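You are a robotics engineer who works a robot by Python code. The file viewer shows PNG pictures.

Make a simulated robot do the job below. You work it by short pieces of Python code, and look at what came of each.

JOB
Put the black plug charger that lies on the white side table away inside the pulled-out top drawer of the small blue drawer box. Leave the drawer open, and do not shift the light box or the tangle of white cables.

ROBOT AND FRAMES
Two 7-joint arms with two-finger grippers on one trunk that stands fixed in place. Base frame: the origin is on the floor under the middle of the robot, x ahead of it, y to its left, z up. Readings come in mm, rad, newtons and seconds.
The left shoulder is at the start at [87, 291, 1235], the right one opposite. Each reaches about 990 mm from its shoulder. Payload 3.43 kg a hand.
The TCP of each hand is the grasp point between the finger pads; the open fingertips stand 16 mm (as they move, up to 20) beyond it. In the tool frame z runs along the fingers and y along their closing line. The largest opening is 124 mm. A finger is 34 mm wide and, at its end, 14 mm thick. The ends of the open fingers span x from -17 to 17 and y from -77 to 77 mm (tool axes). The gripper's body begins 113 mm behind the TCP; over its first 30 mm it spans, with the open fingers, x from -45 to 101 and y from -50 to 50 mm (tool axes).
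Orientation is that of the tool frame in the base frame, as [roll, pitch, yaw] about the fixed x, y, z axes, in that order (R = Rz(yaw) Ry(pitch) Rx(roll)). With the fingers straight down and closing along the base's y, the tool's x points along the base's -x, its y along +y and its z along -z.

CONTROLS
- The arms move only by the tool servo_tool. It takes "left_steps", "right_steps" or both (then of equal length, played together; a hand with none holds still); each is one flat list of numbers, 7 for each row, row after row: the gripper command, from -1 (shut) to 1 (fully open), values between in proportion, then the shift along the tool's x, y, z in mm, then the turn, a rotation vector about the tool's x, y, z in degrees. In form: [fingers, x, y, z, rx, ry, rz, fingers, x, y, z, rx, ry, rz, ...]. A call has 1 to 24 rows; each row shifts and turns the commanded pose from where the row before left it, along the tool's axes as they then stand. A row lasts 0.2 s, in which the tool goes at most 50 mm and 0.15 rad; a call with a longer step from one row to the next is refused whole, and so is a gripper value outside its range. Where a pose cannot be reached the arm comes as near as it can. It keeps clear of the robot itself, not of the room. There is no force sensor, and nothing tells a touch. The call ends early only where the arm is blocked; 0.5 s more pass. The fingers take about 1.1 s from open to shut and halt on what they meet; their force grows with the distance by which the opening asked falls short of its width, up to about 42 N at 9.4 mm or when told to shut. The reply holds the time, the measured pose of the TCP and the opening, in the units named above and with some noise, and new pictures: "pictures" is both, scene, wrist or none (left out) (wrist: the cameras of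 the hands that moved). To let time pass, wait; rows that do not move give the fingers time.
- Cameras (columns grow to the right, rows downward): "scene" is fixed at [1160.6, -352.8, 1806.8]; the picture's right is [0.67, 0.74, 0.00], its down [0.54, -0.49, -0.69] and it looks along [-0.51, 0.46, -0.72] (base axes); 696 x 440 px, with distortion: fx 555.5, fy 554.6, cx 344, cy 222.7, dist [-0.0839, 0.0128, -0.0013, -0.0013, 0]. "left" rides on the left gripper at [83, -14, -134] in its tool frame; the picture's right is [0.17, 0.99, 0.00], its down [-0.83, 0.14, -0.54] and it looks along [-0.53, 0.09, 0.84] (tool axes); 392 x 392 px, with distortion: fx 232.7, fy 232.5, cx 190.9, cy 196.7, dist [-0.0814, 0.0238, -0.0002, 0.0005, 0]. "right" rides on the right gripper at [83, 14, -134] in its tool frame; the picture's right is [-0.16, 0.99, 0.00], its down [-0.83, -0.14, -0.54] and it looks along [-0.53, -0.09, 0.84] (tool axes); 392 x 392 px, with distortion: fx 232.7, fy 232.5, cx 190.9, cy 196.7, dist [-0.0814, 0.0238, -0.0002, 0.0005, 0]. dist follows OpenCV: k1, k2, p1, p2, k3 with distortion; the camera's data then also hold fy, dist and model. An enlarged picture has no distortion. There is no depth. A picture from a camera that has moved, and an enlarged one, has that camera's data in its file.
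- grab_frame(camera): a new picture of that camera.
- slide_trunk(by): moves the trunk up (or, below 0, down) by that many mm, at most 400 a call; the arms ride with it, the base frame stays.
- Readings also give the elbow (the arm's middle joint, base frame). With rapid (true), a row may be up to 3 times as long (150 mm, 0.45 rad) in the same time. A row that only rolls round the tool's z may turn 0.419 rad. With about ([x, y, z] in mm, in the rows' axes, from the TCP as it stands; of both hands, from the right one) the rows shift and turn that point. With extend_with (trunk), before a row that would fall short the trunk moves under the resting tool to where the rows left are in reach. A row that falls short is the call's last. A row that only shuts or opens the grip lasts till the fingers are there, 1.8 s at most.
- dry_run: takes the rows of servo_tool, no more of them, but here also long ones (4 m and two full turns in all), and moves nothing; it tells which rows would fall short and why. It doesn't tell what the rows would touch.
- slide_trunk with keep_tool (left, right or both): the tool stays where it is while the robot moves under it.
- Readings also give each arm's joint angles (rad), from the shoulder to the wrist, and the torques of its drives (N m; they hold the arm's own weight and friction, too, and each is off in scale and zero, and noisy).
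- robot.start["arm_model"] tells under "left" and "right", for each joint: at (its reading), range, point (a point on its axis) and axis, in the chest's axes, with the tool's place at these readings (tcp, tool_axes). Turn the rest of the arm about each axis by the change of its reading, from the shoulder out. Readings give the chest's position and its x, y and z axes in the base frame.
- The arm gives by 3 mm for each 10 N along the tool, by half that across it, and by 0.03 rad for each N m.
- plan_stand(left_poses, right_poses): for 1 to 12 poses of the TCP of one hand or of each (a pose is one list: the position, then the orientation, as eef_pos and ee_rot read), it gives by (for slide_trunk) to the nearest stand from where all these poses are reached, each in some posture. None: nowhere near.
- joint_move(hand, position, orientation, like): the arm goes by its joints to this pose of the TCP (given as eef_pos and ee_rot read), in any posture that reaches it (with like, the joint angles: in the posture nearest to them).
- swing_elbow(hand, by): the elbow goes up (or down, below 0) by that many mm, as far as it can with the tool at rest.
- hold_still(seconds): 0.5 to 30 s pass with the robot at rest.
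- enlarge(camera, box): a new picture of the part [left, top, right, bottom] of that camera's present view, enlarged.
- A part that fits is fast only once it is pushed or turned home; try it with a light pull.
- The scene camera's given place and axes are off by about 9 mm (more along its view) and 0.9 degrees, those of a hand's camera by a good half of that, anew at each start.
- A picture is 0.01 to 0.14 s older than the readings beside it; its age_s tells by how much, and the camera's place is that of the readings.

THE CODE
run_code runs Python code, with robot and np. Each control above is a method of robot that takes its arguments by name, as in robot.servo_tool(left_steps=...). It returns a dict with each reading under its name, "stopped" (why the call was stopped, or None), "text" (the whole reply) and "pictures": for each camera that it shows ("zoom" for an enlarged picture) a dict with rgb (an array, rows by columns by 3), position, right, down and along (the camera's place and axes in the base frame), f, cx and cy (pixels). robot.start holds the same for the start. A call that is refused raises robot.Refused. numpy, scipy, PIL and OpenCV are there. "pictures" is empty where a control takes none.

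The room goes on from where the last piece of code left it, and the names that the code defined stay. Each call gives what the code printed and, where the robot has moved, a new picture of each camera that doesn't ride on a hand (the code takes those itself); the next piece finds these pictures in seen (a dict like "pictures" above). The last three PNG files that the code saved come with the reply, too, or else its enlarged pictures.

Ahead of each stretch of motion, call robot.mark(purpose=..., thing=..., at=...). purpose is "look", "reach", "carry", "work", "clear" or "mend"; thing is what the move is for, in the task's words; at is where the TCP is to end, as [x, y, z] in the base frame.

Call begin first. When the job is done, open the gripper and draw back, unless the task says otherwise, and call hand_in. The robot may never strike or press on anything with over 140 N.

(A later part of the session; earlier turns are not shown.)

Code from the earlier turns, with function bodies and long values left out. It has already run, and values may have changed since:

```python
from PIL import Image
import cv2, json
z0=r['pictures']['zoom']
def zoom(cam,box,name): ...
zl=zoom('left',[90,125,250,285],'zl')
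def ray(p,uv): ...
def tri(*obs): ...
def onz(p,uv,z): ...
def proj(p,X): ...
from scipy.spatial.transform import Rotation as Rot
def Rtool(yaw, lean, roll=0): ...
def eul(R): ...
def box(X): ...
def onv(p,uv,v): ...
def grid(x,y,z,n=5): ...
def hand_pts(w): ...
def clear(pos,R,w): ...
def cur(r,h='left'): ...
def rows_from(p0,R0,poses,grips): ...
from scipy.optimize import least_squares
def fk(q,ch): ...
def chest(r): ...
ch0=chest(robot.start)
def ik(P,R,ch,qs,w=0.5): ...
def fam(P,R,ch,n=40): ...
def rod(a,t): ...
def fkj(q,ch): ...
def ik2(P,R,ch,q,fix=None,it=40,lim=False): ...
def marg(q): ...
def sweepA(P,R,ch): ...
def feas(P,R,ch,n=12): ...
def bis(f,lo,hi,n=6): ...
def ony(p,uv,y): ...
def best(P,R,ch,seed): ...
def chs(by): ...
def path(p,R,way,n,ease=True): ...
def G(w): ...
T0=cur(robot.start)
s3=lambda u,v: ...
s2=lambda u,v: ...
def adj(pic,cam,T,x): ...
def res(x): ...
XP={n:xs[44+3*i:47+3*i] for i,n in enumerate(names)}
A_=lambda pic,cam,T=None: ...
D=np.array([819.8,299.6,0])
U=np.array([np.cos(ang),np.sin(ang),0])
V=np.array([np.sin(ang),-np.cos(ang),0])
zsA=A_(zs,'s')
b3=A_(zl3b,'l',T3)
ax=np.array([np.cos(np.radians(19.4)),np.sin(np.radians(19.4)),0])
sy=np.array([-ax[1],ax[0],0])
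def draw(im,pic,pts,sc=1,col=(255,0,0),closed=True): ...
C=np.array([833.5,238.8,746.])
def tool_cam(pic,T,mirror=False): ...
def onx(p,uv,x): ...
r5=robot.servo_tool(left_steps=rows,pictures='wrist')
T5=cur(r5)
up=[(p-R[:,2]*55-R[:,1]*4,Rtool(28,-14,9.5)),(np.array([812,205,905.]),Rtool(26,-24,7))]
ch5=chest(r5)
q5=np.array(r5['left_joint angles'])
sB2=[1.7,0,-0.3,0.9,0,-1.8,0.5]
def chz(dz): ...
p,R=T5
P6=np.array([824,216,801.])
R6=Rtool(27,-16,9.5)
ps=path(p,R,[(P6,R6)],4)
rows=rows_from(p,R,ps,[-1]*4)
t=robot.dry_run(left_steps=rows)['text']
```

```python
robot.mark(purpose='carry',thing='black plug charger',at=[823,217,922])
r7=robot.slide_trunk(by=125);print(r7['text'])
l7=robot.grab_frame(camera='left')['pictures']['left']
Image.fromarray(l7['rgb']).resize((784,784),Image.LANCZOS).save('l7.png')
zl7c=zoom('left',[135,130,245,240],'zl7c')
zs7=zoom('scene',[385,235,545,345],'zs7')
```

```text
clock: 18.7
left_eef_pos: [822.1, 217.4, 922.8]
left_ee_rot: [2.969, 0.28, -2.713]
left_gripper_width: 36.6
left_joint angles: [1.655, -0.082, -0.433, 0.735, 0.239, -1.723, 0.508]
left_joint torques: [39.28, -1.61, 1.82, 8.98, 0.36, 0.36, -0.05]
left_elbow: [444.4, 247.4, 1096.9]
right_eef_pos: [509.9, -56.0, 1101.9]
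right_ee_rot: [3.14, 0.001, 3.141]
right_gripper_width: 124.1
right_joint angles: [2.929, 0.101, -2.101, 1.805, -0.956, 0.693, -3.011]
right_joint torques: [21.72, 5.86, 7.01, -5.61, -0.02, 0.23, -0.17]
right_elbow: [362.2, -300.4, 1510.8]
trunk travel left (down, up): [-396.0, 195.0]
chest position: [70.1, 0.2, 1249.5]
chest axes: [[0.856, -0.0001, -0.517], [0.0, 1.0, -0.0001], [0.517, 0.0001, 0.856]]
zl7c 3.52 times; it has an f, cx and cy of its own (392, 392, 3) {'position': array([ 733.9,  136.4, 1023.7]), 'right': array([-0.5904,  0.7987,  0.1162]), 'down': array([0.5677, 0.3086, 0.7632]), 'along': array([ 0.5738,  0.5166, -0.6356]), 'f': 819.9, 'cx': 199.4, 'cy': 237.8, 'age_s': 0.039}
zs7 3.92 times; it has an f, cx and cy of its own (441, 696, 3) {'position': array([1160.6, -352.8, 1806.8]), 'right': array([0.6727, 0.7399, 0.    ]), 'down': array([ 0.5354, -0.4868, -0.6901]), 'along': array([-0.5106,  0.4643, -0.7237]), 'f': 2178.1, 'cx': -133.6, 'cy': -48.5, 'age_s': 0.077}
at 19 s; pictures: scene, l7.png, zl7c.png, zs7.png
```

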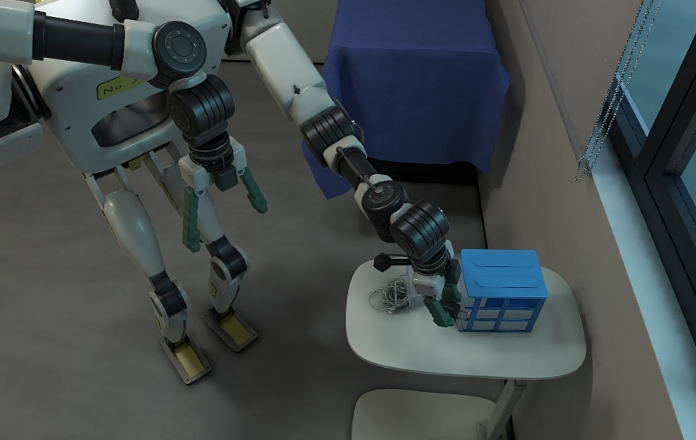

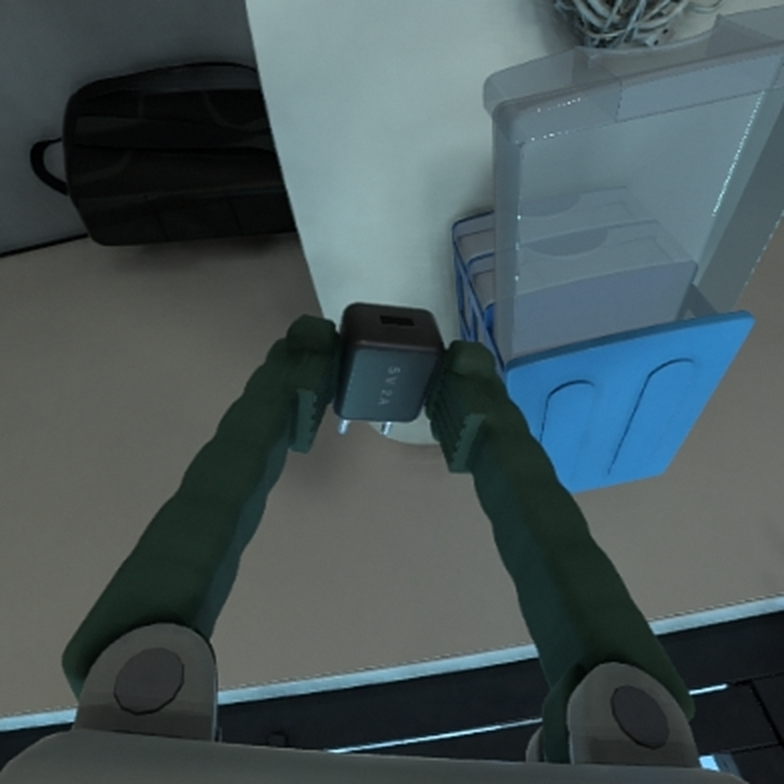

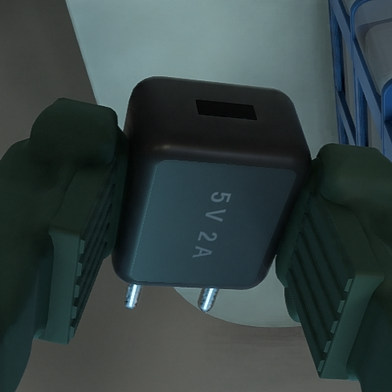

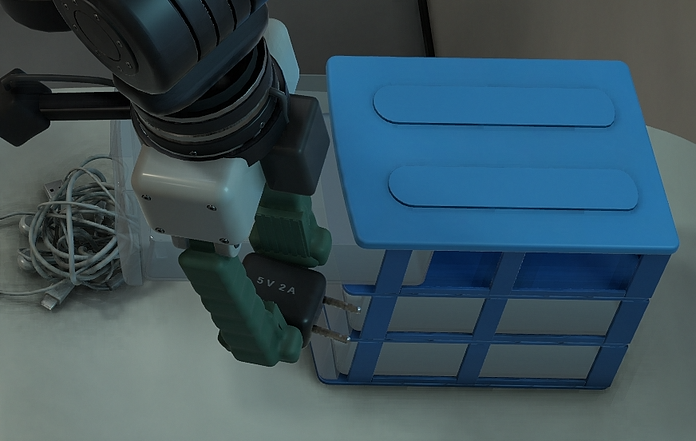

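```python
T7=cur(r7)
c7=A_(zl7c,'l',T7);s7=A_(zs7,'s')
H={}
for n,uv,uvs in (('5',(220,197),(263,280)),('A',(201,252),(290,290)),('t1',(205,305),(358,309)),('t2',(131,302),(347,339))):
    X,e=tri((c7,uv),(s7,uvs));H[n]=T7[1].T@(X-T7[0]);print(n,X,e,H[n].round(1))
# model points in the charger's own frame
Rc0=np.c_[ax,sy,[0,0,1]]
M={n:Rc0.T@(XP[n]-C) for n in ('5','A','t1','t2','usb')}
def rs(x):
    Rh=Rot.from_rotvec(x[3:]).as_matrix()@T5[1].T@Rtool(28,0)@np.diag([-1,1,-1.])
    W=lambda n:T7[0]+T7[1]@(x[:3]+Rh@M[n])
    o=[proj(c7,W(n))-uv for n,uv in (('5',(220,197)),('A',(201,252)),('t1',(205,305)),('t2',(131,302)),('usb',(226,109)))]
    o+=[(proj(s7,W(n))-uv)/1.5 for n,uv in (('5',(263,280)),('A',(290,290)),('t1',(358,309)),('t2',(347,339)))]
    return np.concatenate(o)
s_=least_squares(rs,np.r_[2,0,19,0,0,0.]);hx=s_.x[:3];Rh=Rot.from_rotvec(s_.x[3:]).as_matrix()@T5[1].T@Rtool(28,0)@np.diag([-1,1,-1.])
print(hx.round(1),np.degrees(s_.x[3:]).round(1),s_.fun.round(1))
print('at grasp',(T5[0]+T5[1]@hx).round(1),Rot.from_matrix(T5[1]@Rh).as_euler('xyz',degrees=True).round(1))
zl7b=zoom('left',[232,10,392,190],'zl7b')
Image.fromarray(cv2.resize((zl7b['rgb'].astype(float)*1.6).clip(0,255).astype(np.uint8),None,fx=3,fy=3,interpolation=cv2.INTER_CUBIC)).save('zl7b.png')
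```

```text
5 [817.5 217.5 914.8] [0.1, 0.1] [6.2 0.8 6.8]
A [831.  222.1 917.1] [0.4, 0.4] [-8.1 -0.9  8.2]
t1 [857.3 244.9 907. ] [0.0, 0.0] [-37.4   5.6  28.6]
t2 [864.9 227.6 906.7] [0.3, 0.3] [-37.  -13.1  25.5]
[ 0.9 -1.9 18.7] [ 0.9 -0.1  3.4] [-0.3 -0.2  0.  -0.2  0.4 -0.2 -0.7  0.   0.2  0.2 -0.8 -0.2  2.  -0.
 -0.1 -0.3 -0.1 -0.9]
at grasp [837.6 234.9 746.1] [-0.1  0.5 24.5]
zl7b 2.02 times; it has an f, cx and cy of its own (392, 392, 3) {'position': array([ 733.9,  136.4, 1023.7]), 'right': array([-0.5904,  0.7987,  0.1162]), 'down': array([0.5677, 0.3086, 0.7632]), 'along': array([ 0.5738,  0.5166, -0.6356]), 'f': 470.9, 'cx': -46.8, 'cy': 405.6, 'age_s': 0.039}
at 19 s; pictures: zl7b.png
```

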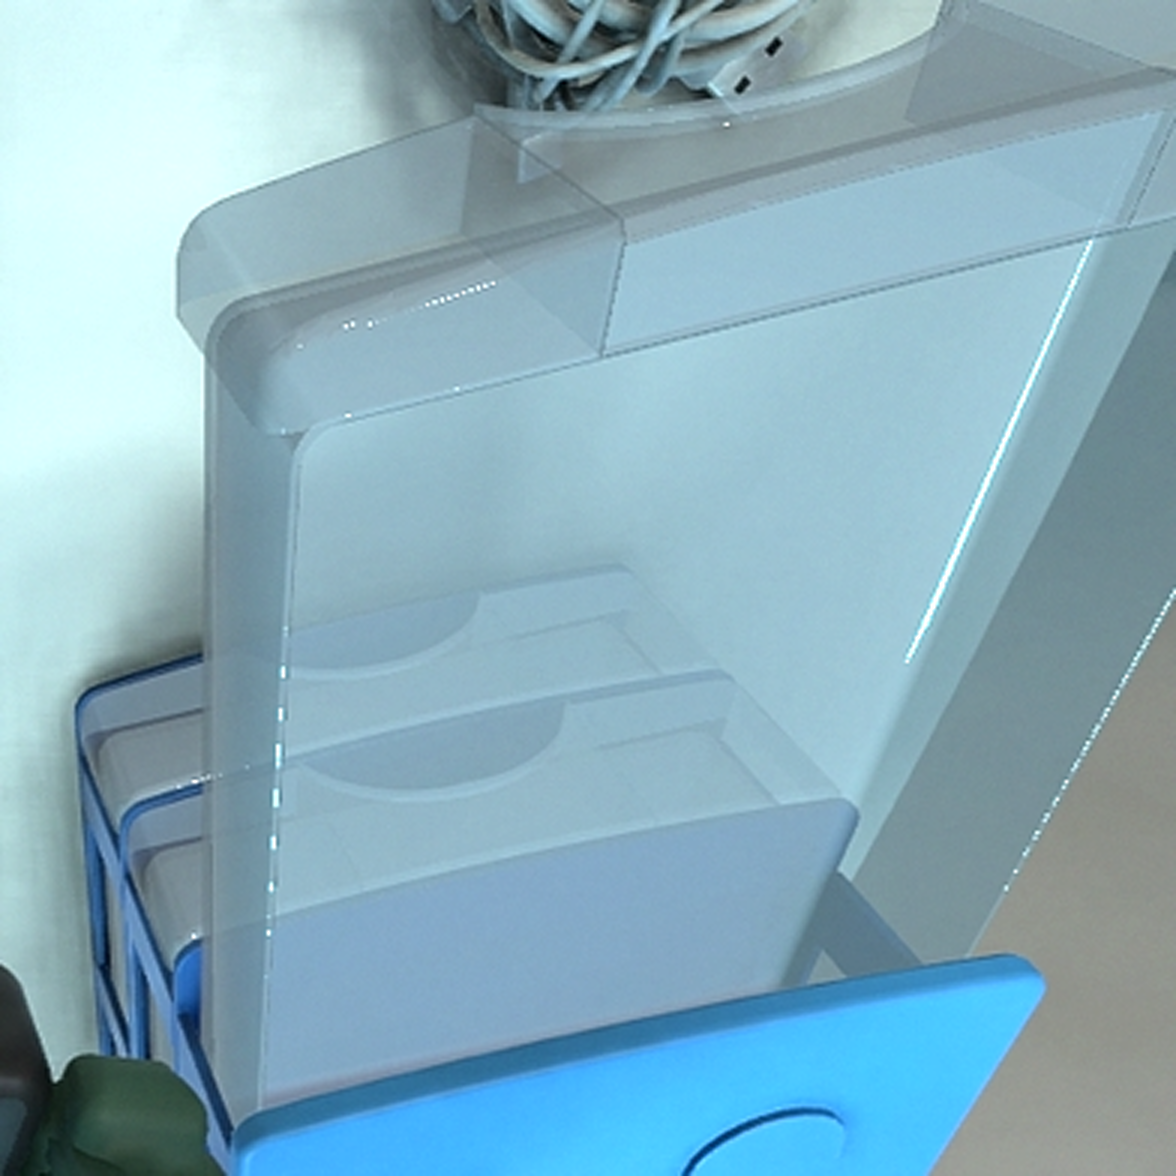

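```python
b7=A_(zl7b,'l',T7)
def edge(obs):
    # line parallel to U: find (v,z)
    A=[];b=[]
    for pic,uv in obs:
        o,d=ray(pic,uv);n=np.cross(d,U);n/=np.linalg.norm(n);A.append([n@V,n[2]]);b.append(n@(o-D))
    x=np.linalg.lstsq(np.array(A),np.array(b),rcond=None)[0];return x.round(1),(np.array(A)@x-b).round(1)
zlA=A_(zl,'l',T0)
print('near top',edge([(b7,s3(293,470)),(b7,s3(263,1080)),(zsA,(77,243)),(zsA,(315,247)),(b3,(237,253))]))
print('near bottom',edge([(b7,s3(205,400)),(b7,s3(202,920)),(zsA,(80,287)),(zsA,(385,290))]))
print('far top',edge([(b7,s3(1170,600)),(b7,s3(975,950)),(zsA,(76,60)),(zsA,(280,64)),(zlA,s3(345,318)),(zlA,s3(527,560))]))
for z in (829,832):print(z,[box(onz(b7,s3(*uv),z)) for uv in [(1090,240),(908,660),(1050,250),(850,790),(350,325),(495,283)]])
print([box(onz(b7,s3(*uv),869)) for uv in [(320,425),(600,355),(1130,228),(625,243)]])
print('shelf',[onv(zsA,uv,0) for uv in [(420,302),(420,352),(420,403)]])
def place(yaw,lean,roll,uv,zb):
    R=Rtool(yaw,lean,roll);Rc=R@Rh
    cor=np.array([[a*18,b*14.5,-8.5] for a in(1,-1) for b in(1,-1)])@Rc.T
    c=D+U*uv[0]+V*uv[1];c[2]=zb+3-cor[:,2].min()
    return c-R@hx,R
for yaw,lean,roll in ((24,-12.5,9),(24,-14,8),(15,-14,8),(15,-16,7)):
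    Pp,Rp=place(yaw,lean,roll,(-56,-64),833)
    way=[(np.array([785,258,925.]),Rtool((yaw+27)/2,-21,9)),(Pp+[-2,-2,52],Rtool(yaw,-22,roll)),(Pp,Rp)]
    W=hand_pts(50)['fing']@Rp.T+Pp;W=W[W[:,2]<880];B=np.array([box(w) for w in W])
    print(yaw,lean,roll,Pp.round(1),B.min(0),B.max(0),box(Pp+Rp@(hx+Rh@M['t1'])),robot.dry_run(left_steps=rows_from(*T7,way,[-1]*3))['text'])
```

```text
near top (array([ -5.7, 864.8]), array([ 0.1, -0. ,  0. , -0.2,  0.1]))
near bottom (array([ -5.4, 828.8]), array([ 0.2, -0.2, -0.4,  0.4]))
far top (array([-128.6,  859.4]), array([-0. ,  0.1,  0.2, -0.4,  6.8, -6.7]))
829 [array([ -89.7, -121.1,  829. ]), array([ -30.1, -120.4,  829. ]), array([ -89.7, -116. ,  829. ]), array([  -5.2, -119.8,  829. ]), array([-102.1,  -24.2,  829. ]), array([-102.8,  -42.5,  829. ])]
832 [array([ -91.2, -118.4,  832. ]), array([ -32.5, -117.9,  832. ]), array([ -91.2, -113.6,  832. ]), array([  -7.9, -117.3,  832. ]), array([-103.4,  -23.2,  832. ]), array([-104. ,  -41.2,  832. ])]
[array([-109.9,   -7.1,  869. ]), array([-110. ,  -36.6,  869. ]), array([-109.4,  -90.3,  869. ]), array([-120.2,  -36.9,  869. ])]
shelf [array([ 59.5,  -0. , 827.2]), array([ 68.4,   0. , 782.7]), array([ 77.9,  -0. , 734.8])]
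24 -12.5 9 [732.3 299.  863.2] [ -93.8 -109.   835. ] [-23.5 -19.8 879.2] [-16.9 -55.2 844.6] every row is in reach
24 -14 8 [731.7 299.1 863.8] [ -94.4 -109.3  836. ] [-23.5 -20.6 879.3] [-16.9 -55.1 846.2] every row is in reach
15 -14 8 [731.4 299.6 863.8] [ -99.2 -108.7  836. ] [-19.2 -21.9 879.3] [-18.8 -49.1 846.2] every row is in reach
15 -16 7 [730.7 299.8 864.6] [ -99.9 -109.3  836.9] [-19.3 -22.2 879.5] [-18.9 -49.  848.3] every row is in reach
at 19 s; pictures: scene
```

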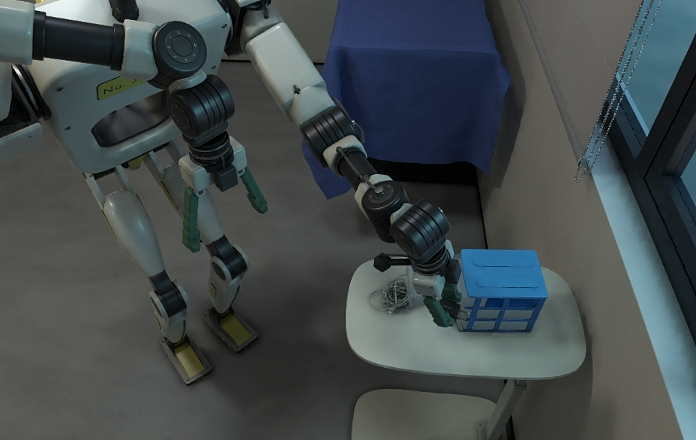

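```python
Pp,Rp=place(24,-12.5,9,(-55,-63.5),831.5)
P8=Pp+[-1,-1,20]
way=[(np.array([785,252,926.]),Rtool(26,-20,9)),(Pp+[6,-8,55],Rtool(24,-20,9)),(P8,Rtool(24,-14.5,9))]
ps=path(*T7,way,8)
walls=[((0,170),(-130,1),(734,876)),((-117,0),(-7,-3),(829,867)),((-117,0),(-126,-121),(829,867)),((-128,-108),(-128,-1),(827,873))]
obst=walls
def cclear(q,Q):
    P=np.vstack([grid((-21,21),(-17.5,17.5),(-11.5,11.5)),grid((21,39),(-11,11),(-2,2),3)])
    W=(P@Rh.T+hx)@Q.T+q;B=np.c_[(W-D)@U,(W-D)@V,W[:,2]]
    return round(min(np.linalg.norm(np.maximum(np.maximum(np.array([a[0] for a in o])-B,B-np.array([a[1] for a in o])),0),axis=1).min() for o in obst),1)
for q,Q in ps+[(Pp,Rp)]: print(q.round(),{k:float(v) for k,v in clear(q,Q,38).items()},cclear(q,Q))
rows=rows_from(*T7,ps,[-1]*8)
t=robot.dry_run(left_steps=rows_from(*T7,ps+[(Pp,Rp)],[-1]*9))['text'];print(t)
if 'every row' in t and min(min(cclear(q,Q),clear(q,Q,38)['fing']) for q,Q in ps)>12:
    robot.mark(purpose='carry',thing='black plug charger',at=Pp.round().tolist())
    r8=robot.servo_tool(left_steps=rows,pictures='wrist');print(r8['text'],P8)
    l8=robot.grab_frame(camera='left')['pictures']['left']
    Image.fromarray(l8['rgb']).resize((1176,1176),Image.LANCZOS).save('l8.png')
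    zs8=zoom('scene',[385,225,525,335],'zs8')
```

```text
[813. 226. 924.] {'fing': 41.0, 'low': 896.0, 'body': 154.3, 'cam': 141.9, 'hull': 140.1} 35.3
[800. 238. 926.] {'fing': 38.8, 'low': 897.0, 'body': 150.6, 'cam': 139.8, 'hull': 137.9} 27.6
[785. 252. 926.] {'fing': 38.3, 'low': 897.3, 'body': 146.4, 'cam': 138.5, 'hull': 136.5} 26.9
[765. 269. 925.] {'fing': 29.7, 'low': 895.8, 'body': 141.2, 'cam': 137.2, 'hull': 135.2} 25.9
[747. 285. 920.] {'fing': 28.3, 'low': 891.8, 'body': 136.4, 'cam': 133.7, 'hull': 131.6} 28.6
[738. 293. 914.] {'fing': 29.7, 'low': 885.2, 'body': 130.1, 'cam': 127.9, 'hull': 125.9} 27.4
[733. 297. 897.] {'fing': 21.3, 'low': 869.0, 'body': 115.9, 'cam': 115.3, 'hull': 113.3} 16.1
[732. 298. 882.] {'fing': 18.4, 'low': 854.0, 'body': 102.6, 'cam': 103.3, 'hull': 100.6} 16.1
[733. 299. 862.] {'fing': 16.7, 'low': 834.4, 'body': 84.1, 'cam': 85.8, 'hull': 82.5} 15.3
every row is in reach
clock: 20.8
left_eef_pos: [733.6, 298.6, 883.0]
left_ee_rot: [2.975, 0.248, -2.767]
left_gripper_width: 36.6
left_joint angles: [1.319, 0.138, -0.394, 1.328, 0.257, -1.937, 0.382]
left_joint torques: [32.65, 0.83, 4.15, 7.77, 0.3, 0.19, 0.03]
left_elbow: [374.8, 332.0, 987.6]
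right_eef_pos: [508.0, -56.4, 1101.6]
right_ee_rot: [3.14, 0.001, 3.141]
right_gripper_width: 124.1
right_joint angles: [2.93, 0.101, -2.101, 1.805, -0.956, 0.695, -3.011]
right_joint torques: [21.0, 4.97, 6.66, -5.84, 0.15, 0.16, -0.15]
right_elbow: [360.1, -300.4, 1510.0]
left joints allow a turn about the tool's z of: [0.349, -3.142]
trunk travel left (down, up): [-396.0, 195.0]
chest position: [69.6, 0.1, 1249.6]
chest axes: [[0.8562, 0.0, -0.5166], [0.0, 1.0, 0.0], [0.5166, 0.0, 0.8562]] [732.32020929 298.39035364 881.71509091]
zs8 3.94 times; it has an f, cx and cy of its own (441, 696, 3) {'position': array([1160.6, -352.8, 1806.8]), 'right': array([0.6727, 0.7399, 0.    ]), 'down': array([ 0.5354, -0.4868, -0.6901]), 'along': array([-0.5106,  0.4643, -0.7237]), 'f': 2188.2, 'cx': -94.7, 'cy': -9.2, 'age_s': 0.053}
at 21 s; pictures: scene, l8.png, zs8.png
```

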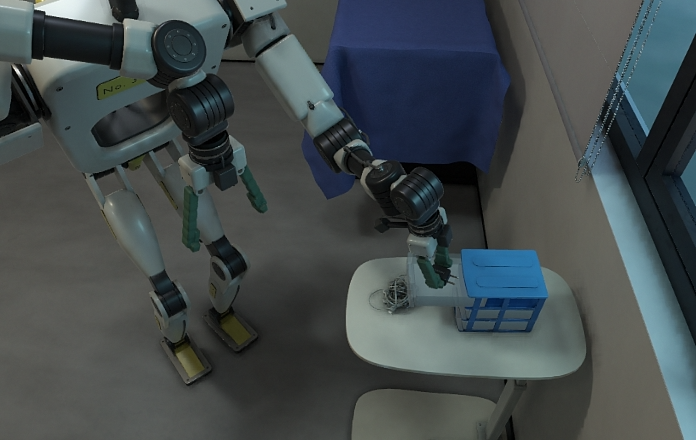

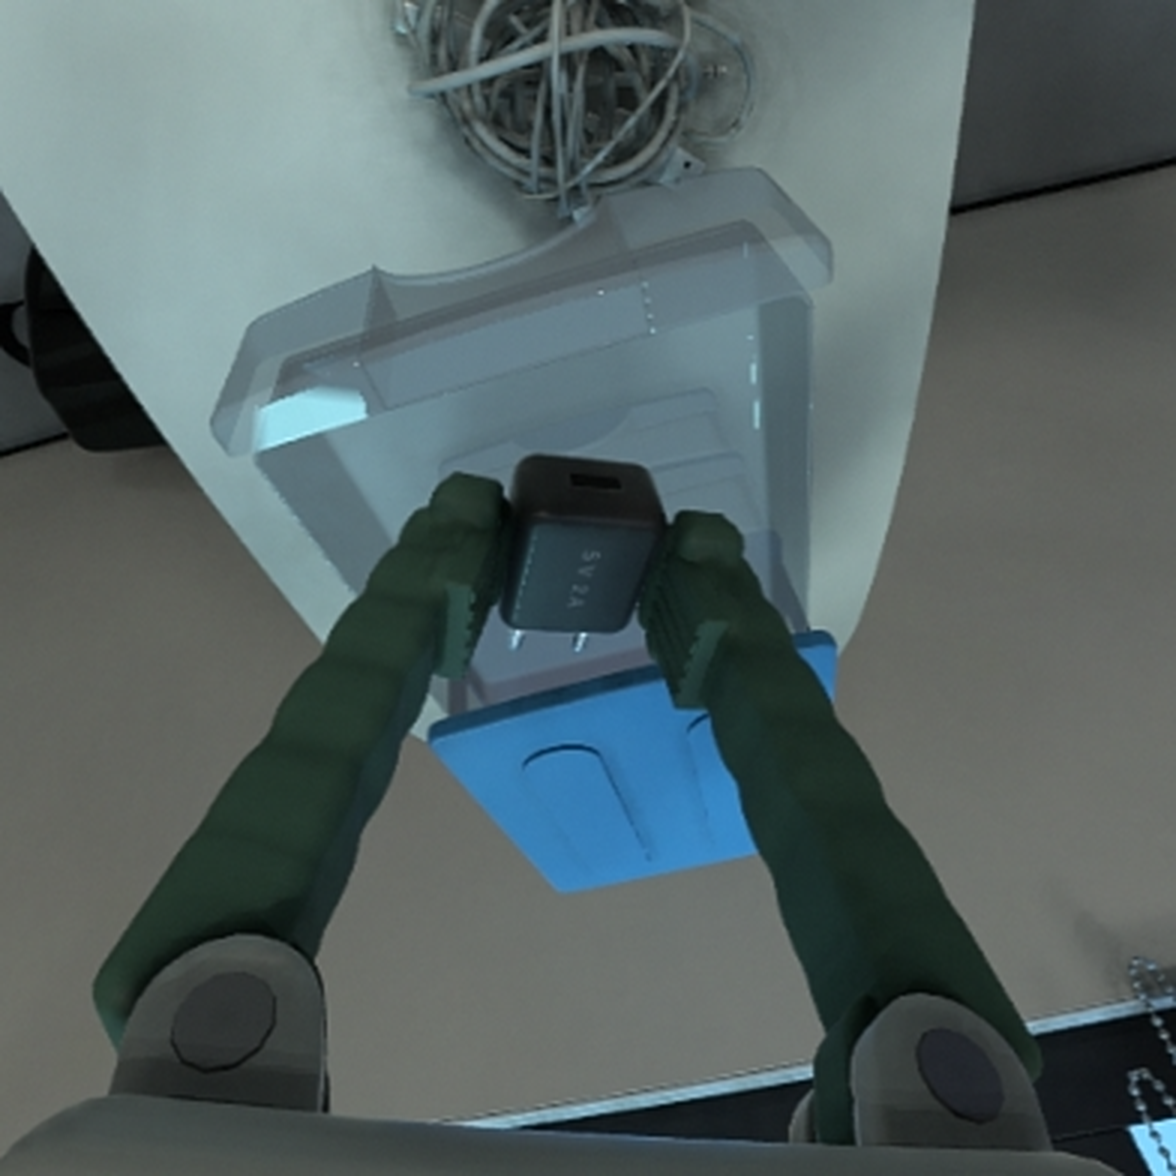

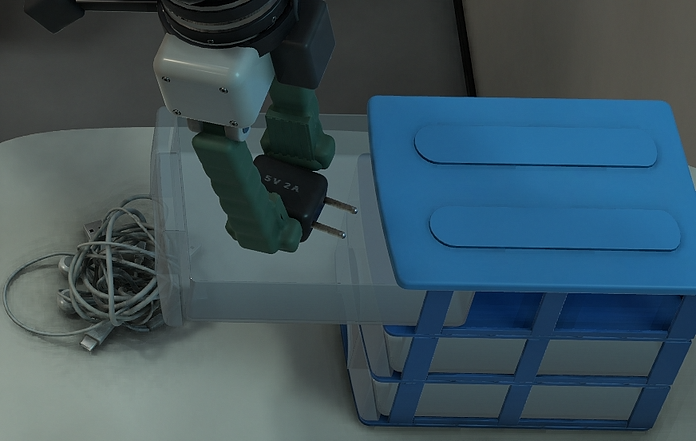

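```python
T8=cur(r8)
ps=path(*T8,[(Pp+[0,0,0.3],Rp)],3)
rows=rows_from(*T8,ps,[-1]*3)
t=robot.dry_run(left_steps=rows)['text'];print(t)
if 'every row' in t:
    robot.mark(purpose='carry',thing='black plug charger',at=Pp.round().tolist())
    r9=robot.servo_tool(left_steps=rows,pictures='wrist');print(r9['left_eef_pos'],r9['left_ee_rot'],r9['left_gripper_width'],r9['stopped'],Pp)
    if r9['stopped'] is None and abs(r9['left_eef_pos'][2]-Pp[2])<2.5:
        robot.mark(purpose='clear',thing='black plug charger',at=Pp.round().tolist())
        r10=robot.servo_tool(left_steps=[G(50),0,0,0,0,0,0],pictures='wrist');print(r10['text'])
    l9=robot.grab_frame(camera='left')['pictures']['left']
    Image.fromarray(l9['rgb']).resize((1176,1176),Image.LANCZOS).save('l9.png')
    zs9=zoom('scene',[385,225,525,335],'zs9')
```

```text
every row is in reach
[733.4, 298.2, 862.6] [2.981, 0.215, -2.758] 36.6 None [733.32020929 299.39035364 861.71509091]
clock: 22.5
left_eef_pos: [733.4, 298.1, 862.3]
left_ee_rot: [2.983, 0.216, -2.757]
left_gripper_width: 49.6
left_joint angles: [1.311, 0.119, -0.368, 1.274, 0.258, -1.908, 0.37]
left_joint torques: [31.68, 0.29, 3.95, 7.62, 0.18, 0.2, 0.03]
left_elbow: [374.9, 325.3, 986.3]
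right_eef_pos: [507.9, -56.4, 1101.7]
right_ee_rot: [3.14, 0.001, 3.141]
right_gripper_width: 124.1
right_joint angles: [2.93, 0.101, -2.101, 1.805, -0.956, 0.695, -3.011]
right_joint torques: [20.84, 5.53, 6.73, -5.75, 0.07, 0.14, -0.15]
right_elbow: [360.1, -300.4, 1510.0]
left joints allow a turn about the tool's z of: [4.363, -3.316]
trunk travel left (down, up): [-396.0, 195.0]
chest position: [69.4, 0.3, 1251.0]
chest axes: [[0.8563, 0.0, -0.5165], [0.0, 1.0, 0.0], [0.5165, 0.0, 0.8563]]
zs9 3.94 times; it has an f, cx and cy of its own (441, 696, 3) {'position': array([1160.6, -352.8, 1806.8]), 'right': array([0.6727, 0.7399, 0.    ]), 'down': array([ 0.5354, -0.4868, -0.6901]), 'along': array([-0.5106,  0.4643, -0.7237]), 'f': 2188.2, 'cx': -94.7, 'cy': -9.2, 'age_s': 0.068}
at 23 s; pictures: scene, l9.png, zs9.png
```

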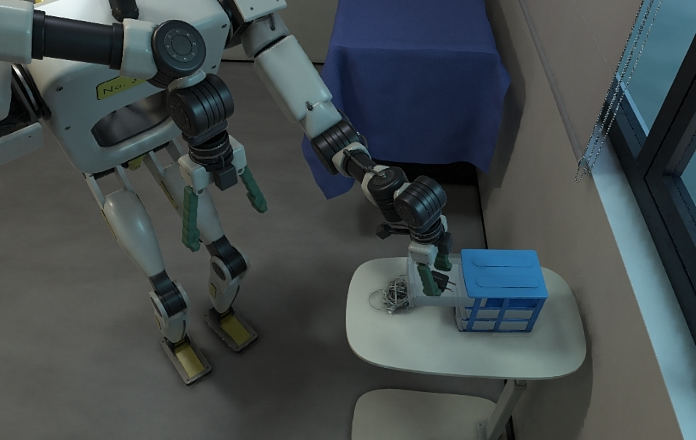

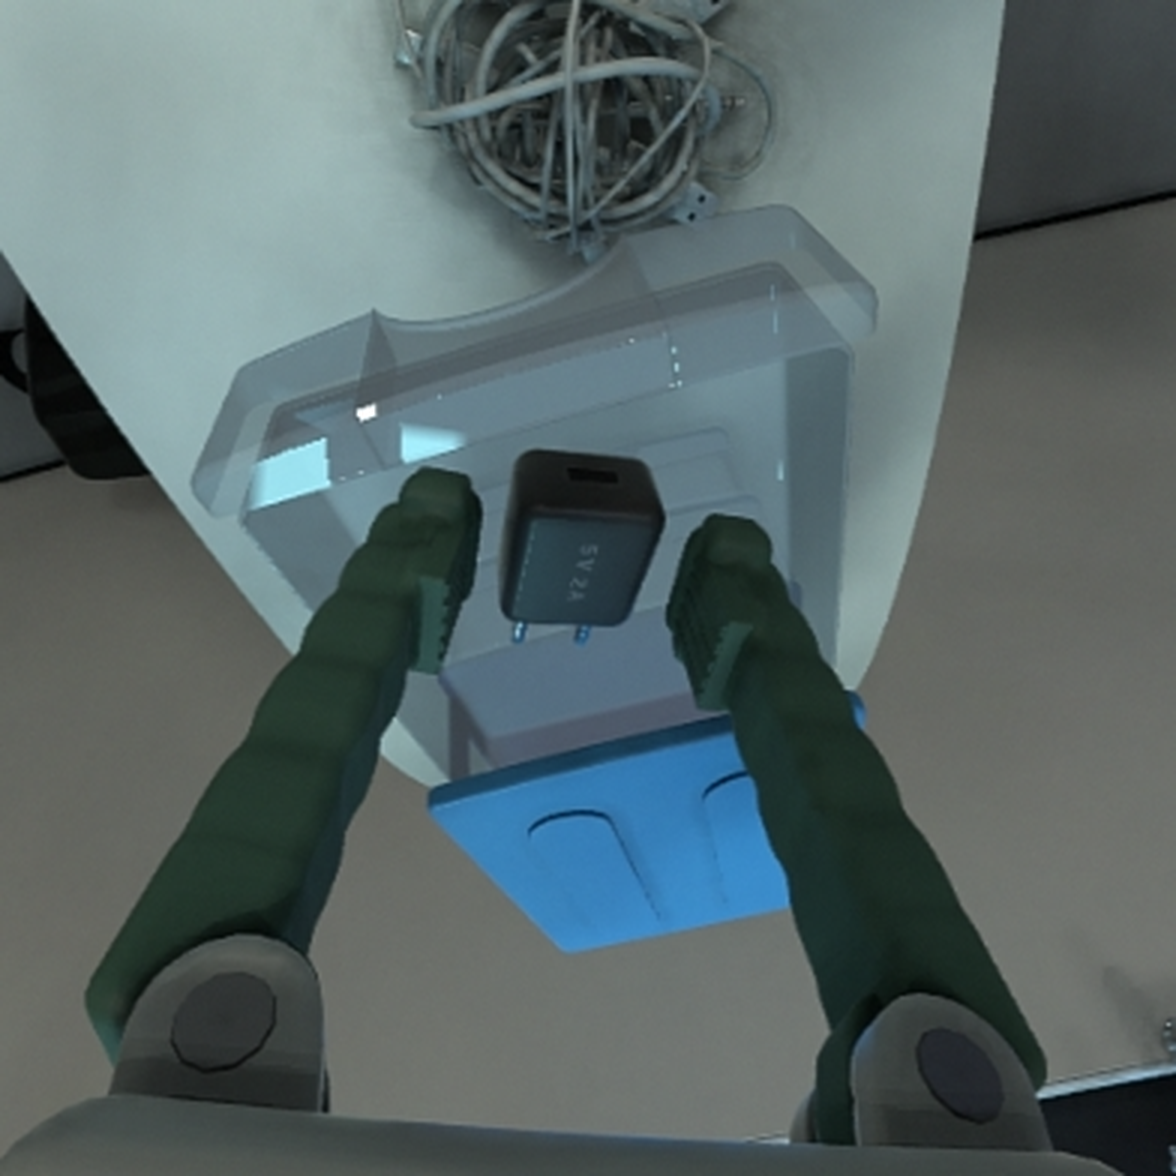

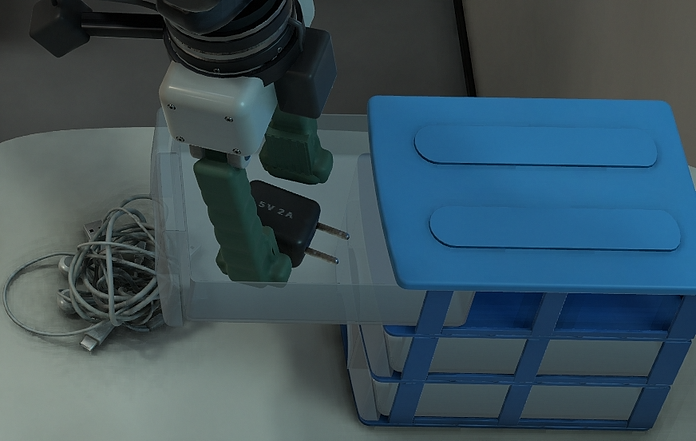

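```python
T10=cur(r10);p,R=T10
Pe=np.array([722,288,1000.])
ps=path(p,R,[(p+[0,-2,25],Rtool(24,-15,9)),(p+[-2,-4,65],Rtool(23,-23,8)),(Pe,Rtool(20,-38,5))],8)
gs=[G(50) if q[2]<925 else 1 for q,Q in ps]
for (q,Q),g_ in zip(ps,gs): print(q.round(),round(g_,2),{k:float(v) for k,v in clear(q,Q,(g_+1)*62.1).items()})
rows=rows_from(p,R,ps,gs)
t=robot.dry_run(left_steps=rows)['text'];print(t)
if 'every row' in t and min(clear(q,Q,(g_+1)*62.1)['fing'] for (q,Q),g_ in zip(ps,gs))>8:
    robot.mark(purpose='clear',thing='black plug charger',at=Pe.tolist())
    r11=robot.servo_tool(left_steps=rows,pictures='wrist');print(r11['text'])
    zE=zoom('scene',[340,220,600,390],'zE')
    d=np.abs(zE['rgb'].astype(float)-z0['rgb'].astype(float)).max(2)
    Image.fromarray((d*4).clip(0,255).astype(np.uint8)).save('diff.png')
    lE=robot.grab_frame(camera='left')['pictures']['left']
    Image.fromarray(lE['rgb']).resize((784,784),Image.LANCZOS).save('lE.png')
```

```text
[733. 297. 874.] -0.19 {'fing': 11.5, 'low': 845.5, 'body': 95.7, 'cam': 97.0, 'hull': 94.0}
[733. 296. 890.] -0.19 {'fing': 12.2, 'low': 861.6, 'body': 110.6, 'cam': 110.9, 'hull': 108.5}
[733. 295. 910.] -0.19 {'fing': 23.6, 'low': 880.9, 'body': 127.6, 'cam': 125.7, 'hull': 123.7}
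[731. 294. 931.] 1 {'fing': 24.8, 'low': 896.9, 'body': 145.5, 'cam': 138.2, 'hull': 135.4}
[729. 292. 953.] 1 {'fing': 45.8, 'low': 918.5, 'body': 163.3, 'cam': 149.4, 'hull': 147.2}
[727. 291. 972.] 1 {'fing': 65.9, 'low': 938.8, 'body': 179.4, 'cam': 159.3, 'hull': 157.7}
[724. 289. 989.] 1 {'fing': 82.9, 'low': 955.8, 'body': 192.5, 'cam': 167.4, 'hull': 166.2}
[ 722.  288. 1000.] 1 {'fing': 95.0, 'low': 967.9, 'body': 201.2, 'cam': 172.9, 'hull': 172.0}
every row is in reach
clock: 24.6
left_eef_pos: [721.6, 288.5, 999.7]
left_ee_rot: [3.029, 0.66, -2.86]
left_gripper_width: 123.9
left_joint angles: [1.278, 0.307, -0.536, 1.812, 0.243, -1.906, 0.499]
left_joint torques: [28.27, 1.24, 7.91, 5.43, 0.36, 0.77, -0.09]
left_elbow: [356.2, 389.3, 982.5]
right_eef_pos: [507.9, -56.3, 1101.7]
right_ee_rot: [3.14, 0.001, 3.141]
right_gripper_width: 124.1
right_joint angles: [2.93, 0.101, -2.101, 1.805, -0.956, 0.695, -3.011]
right_joint torques: [21.28, 4.9, 6.77, -5.64, 0.07, 0.13, -0.14]
right_elbow: [360.1, -300.4, 1510.0]
left joints allow a turn about the tool's z of: [4.189, -2.793]
trunk travel left (down, up): [-396.0, 195.0]
chest position: [69.4, 0.3, 1250.9]
chest axes: [[0.8563, 0.0, -0.5165], [0.0, 1.0, 0.0], [0.5165, 0.0, 0.8563]]
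zE 2.51 times; it has an f, cx and cy of its own (441, 696, 3) {'position': array([1160.6, -352.8, 1806.8]), 'right': array([0.6727, 0.7399, 0.    ]), 'down': array([ 0.5354, -0.4868, -0.6901]), 'along': array([-0.5106,  0.4643, -0.7237]), 'f': 1395.7, 'cx': 21.8, 'cy': 6.8, 'age_s': 0.111}
at 25 s; pictures: scene, zE.png, diff.png, lE.png
```

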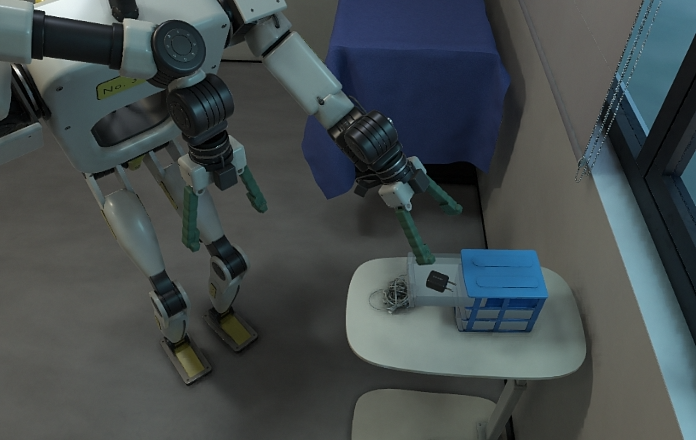

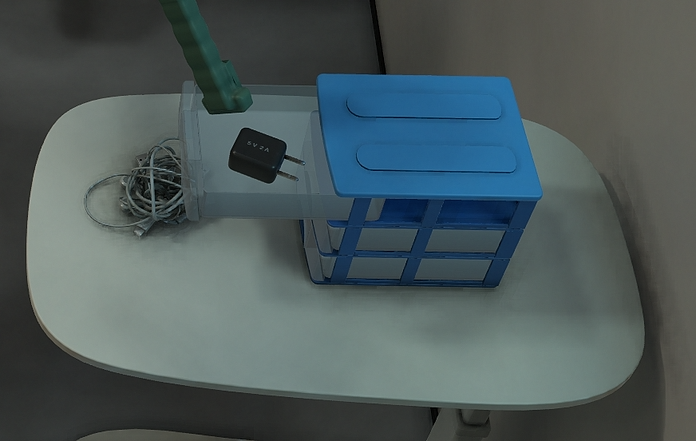

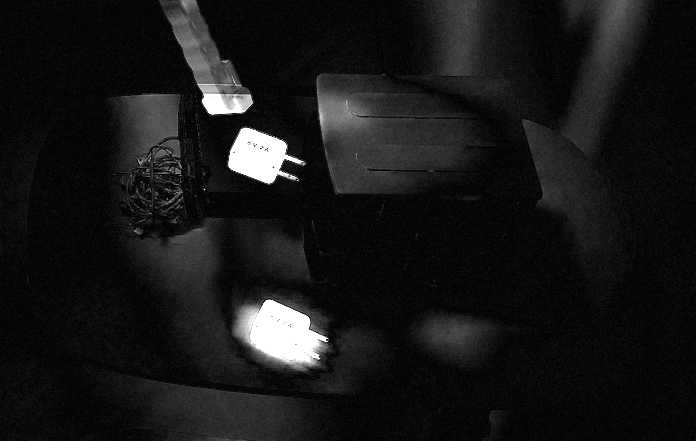

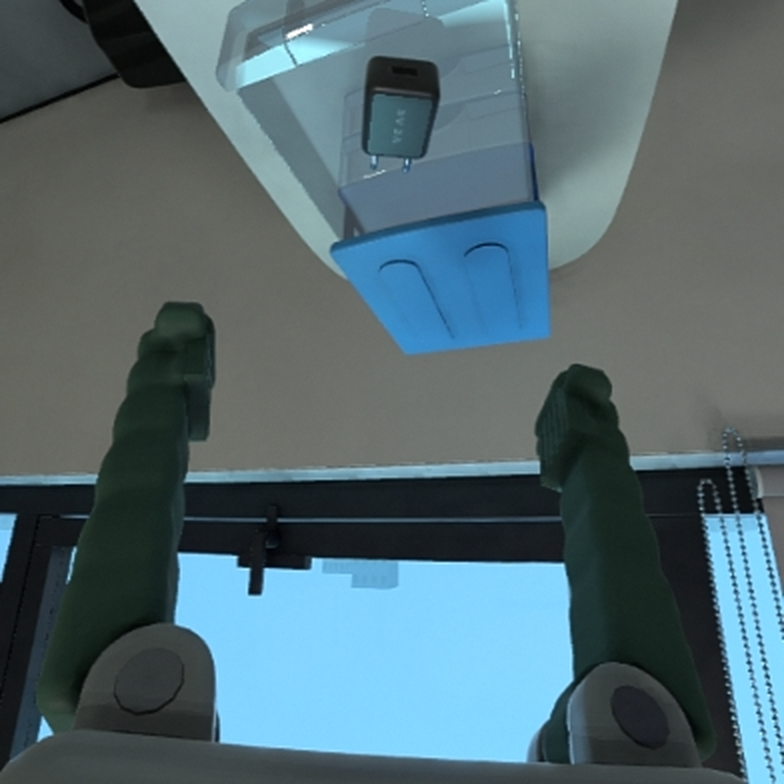

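Request:
hand_in()

```text
Handed in.
```

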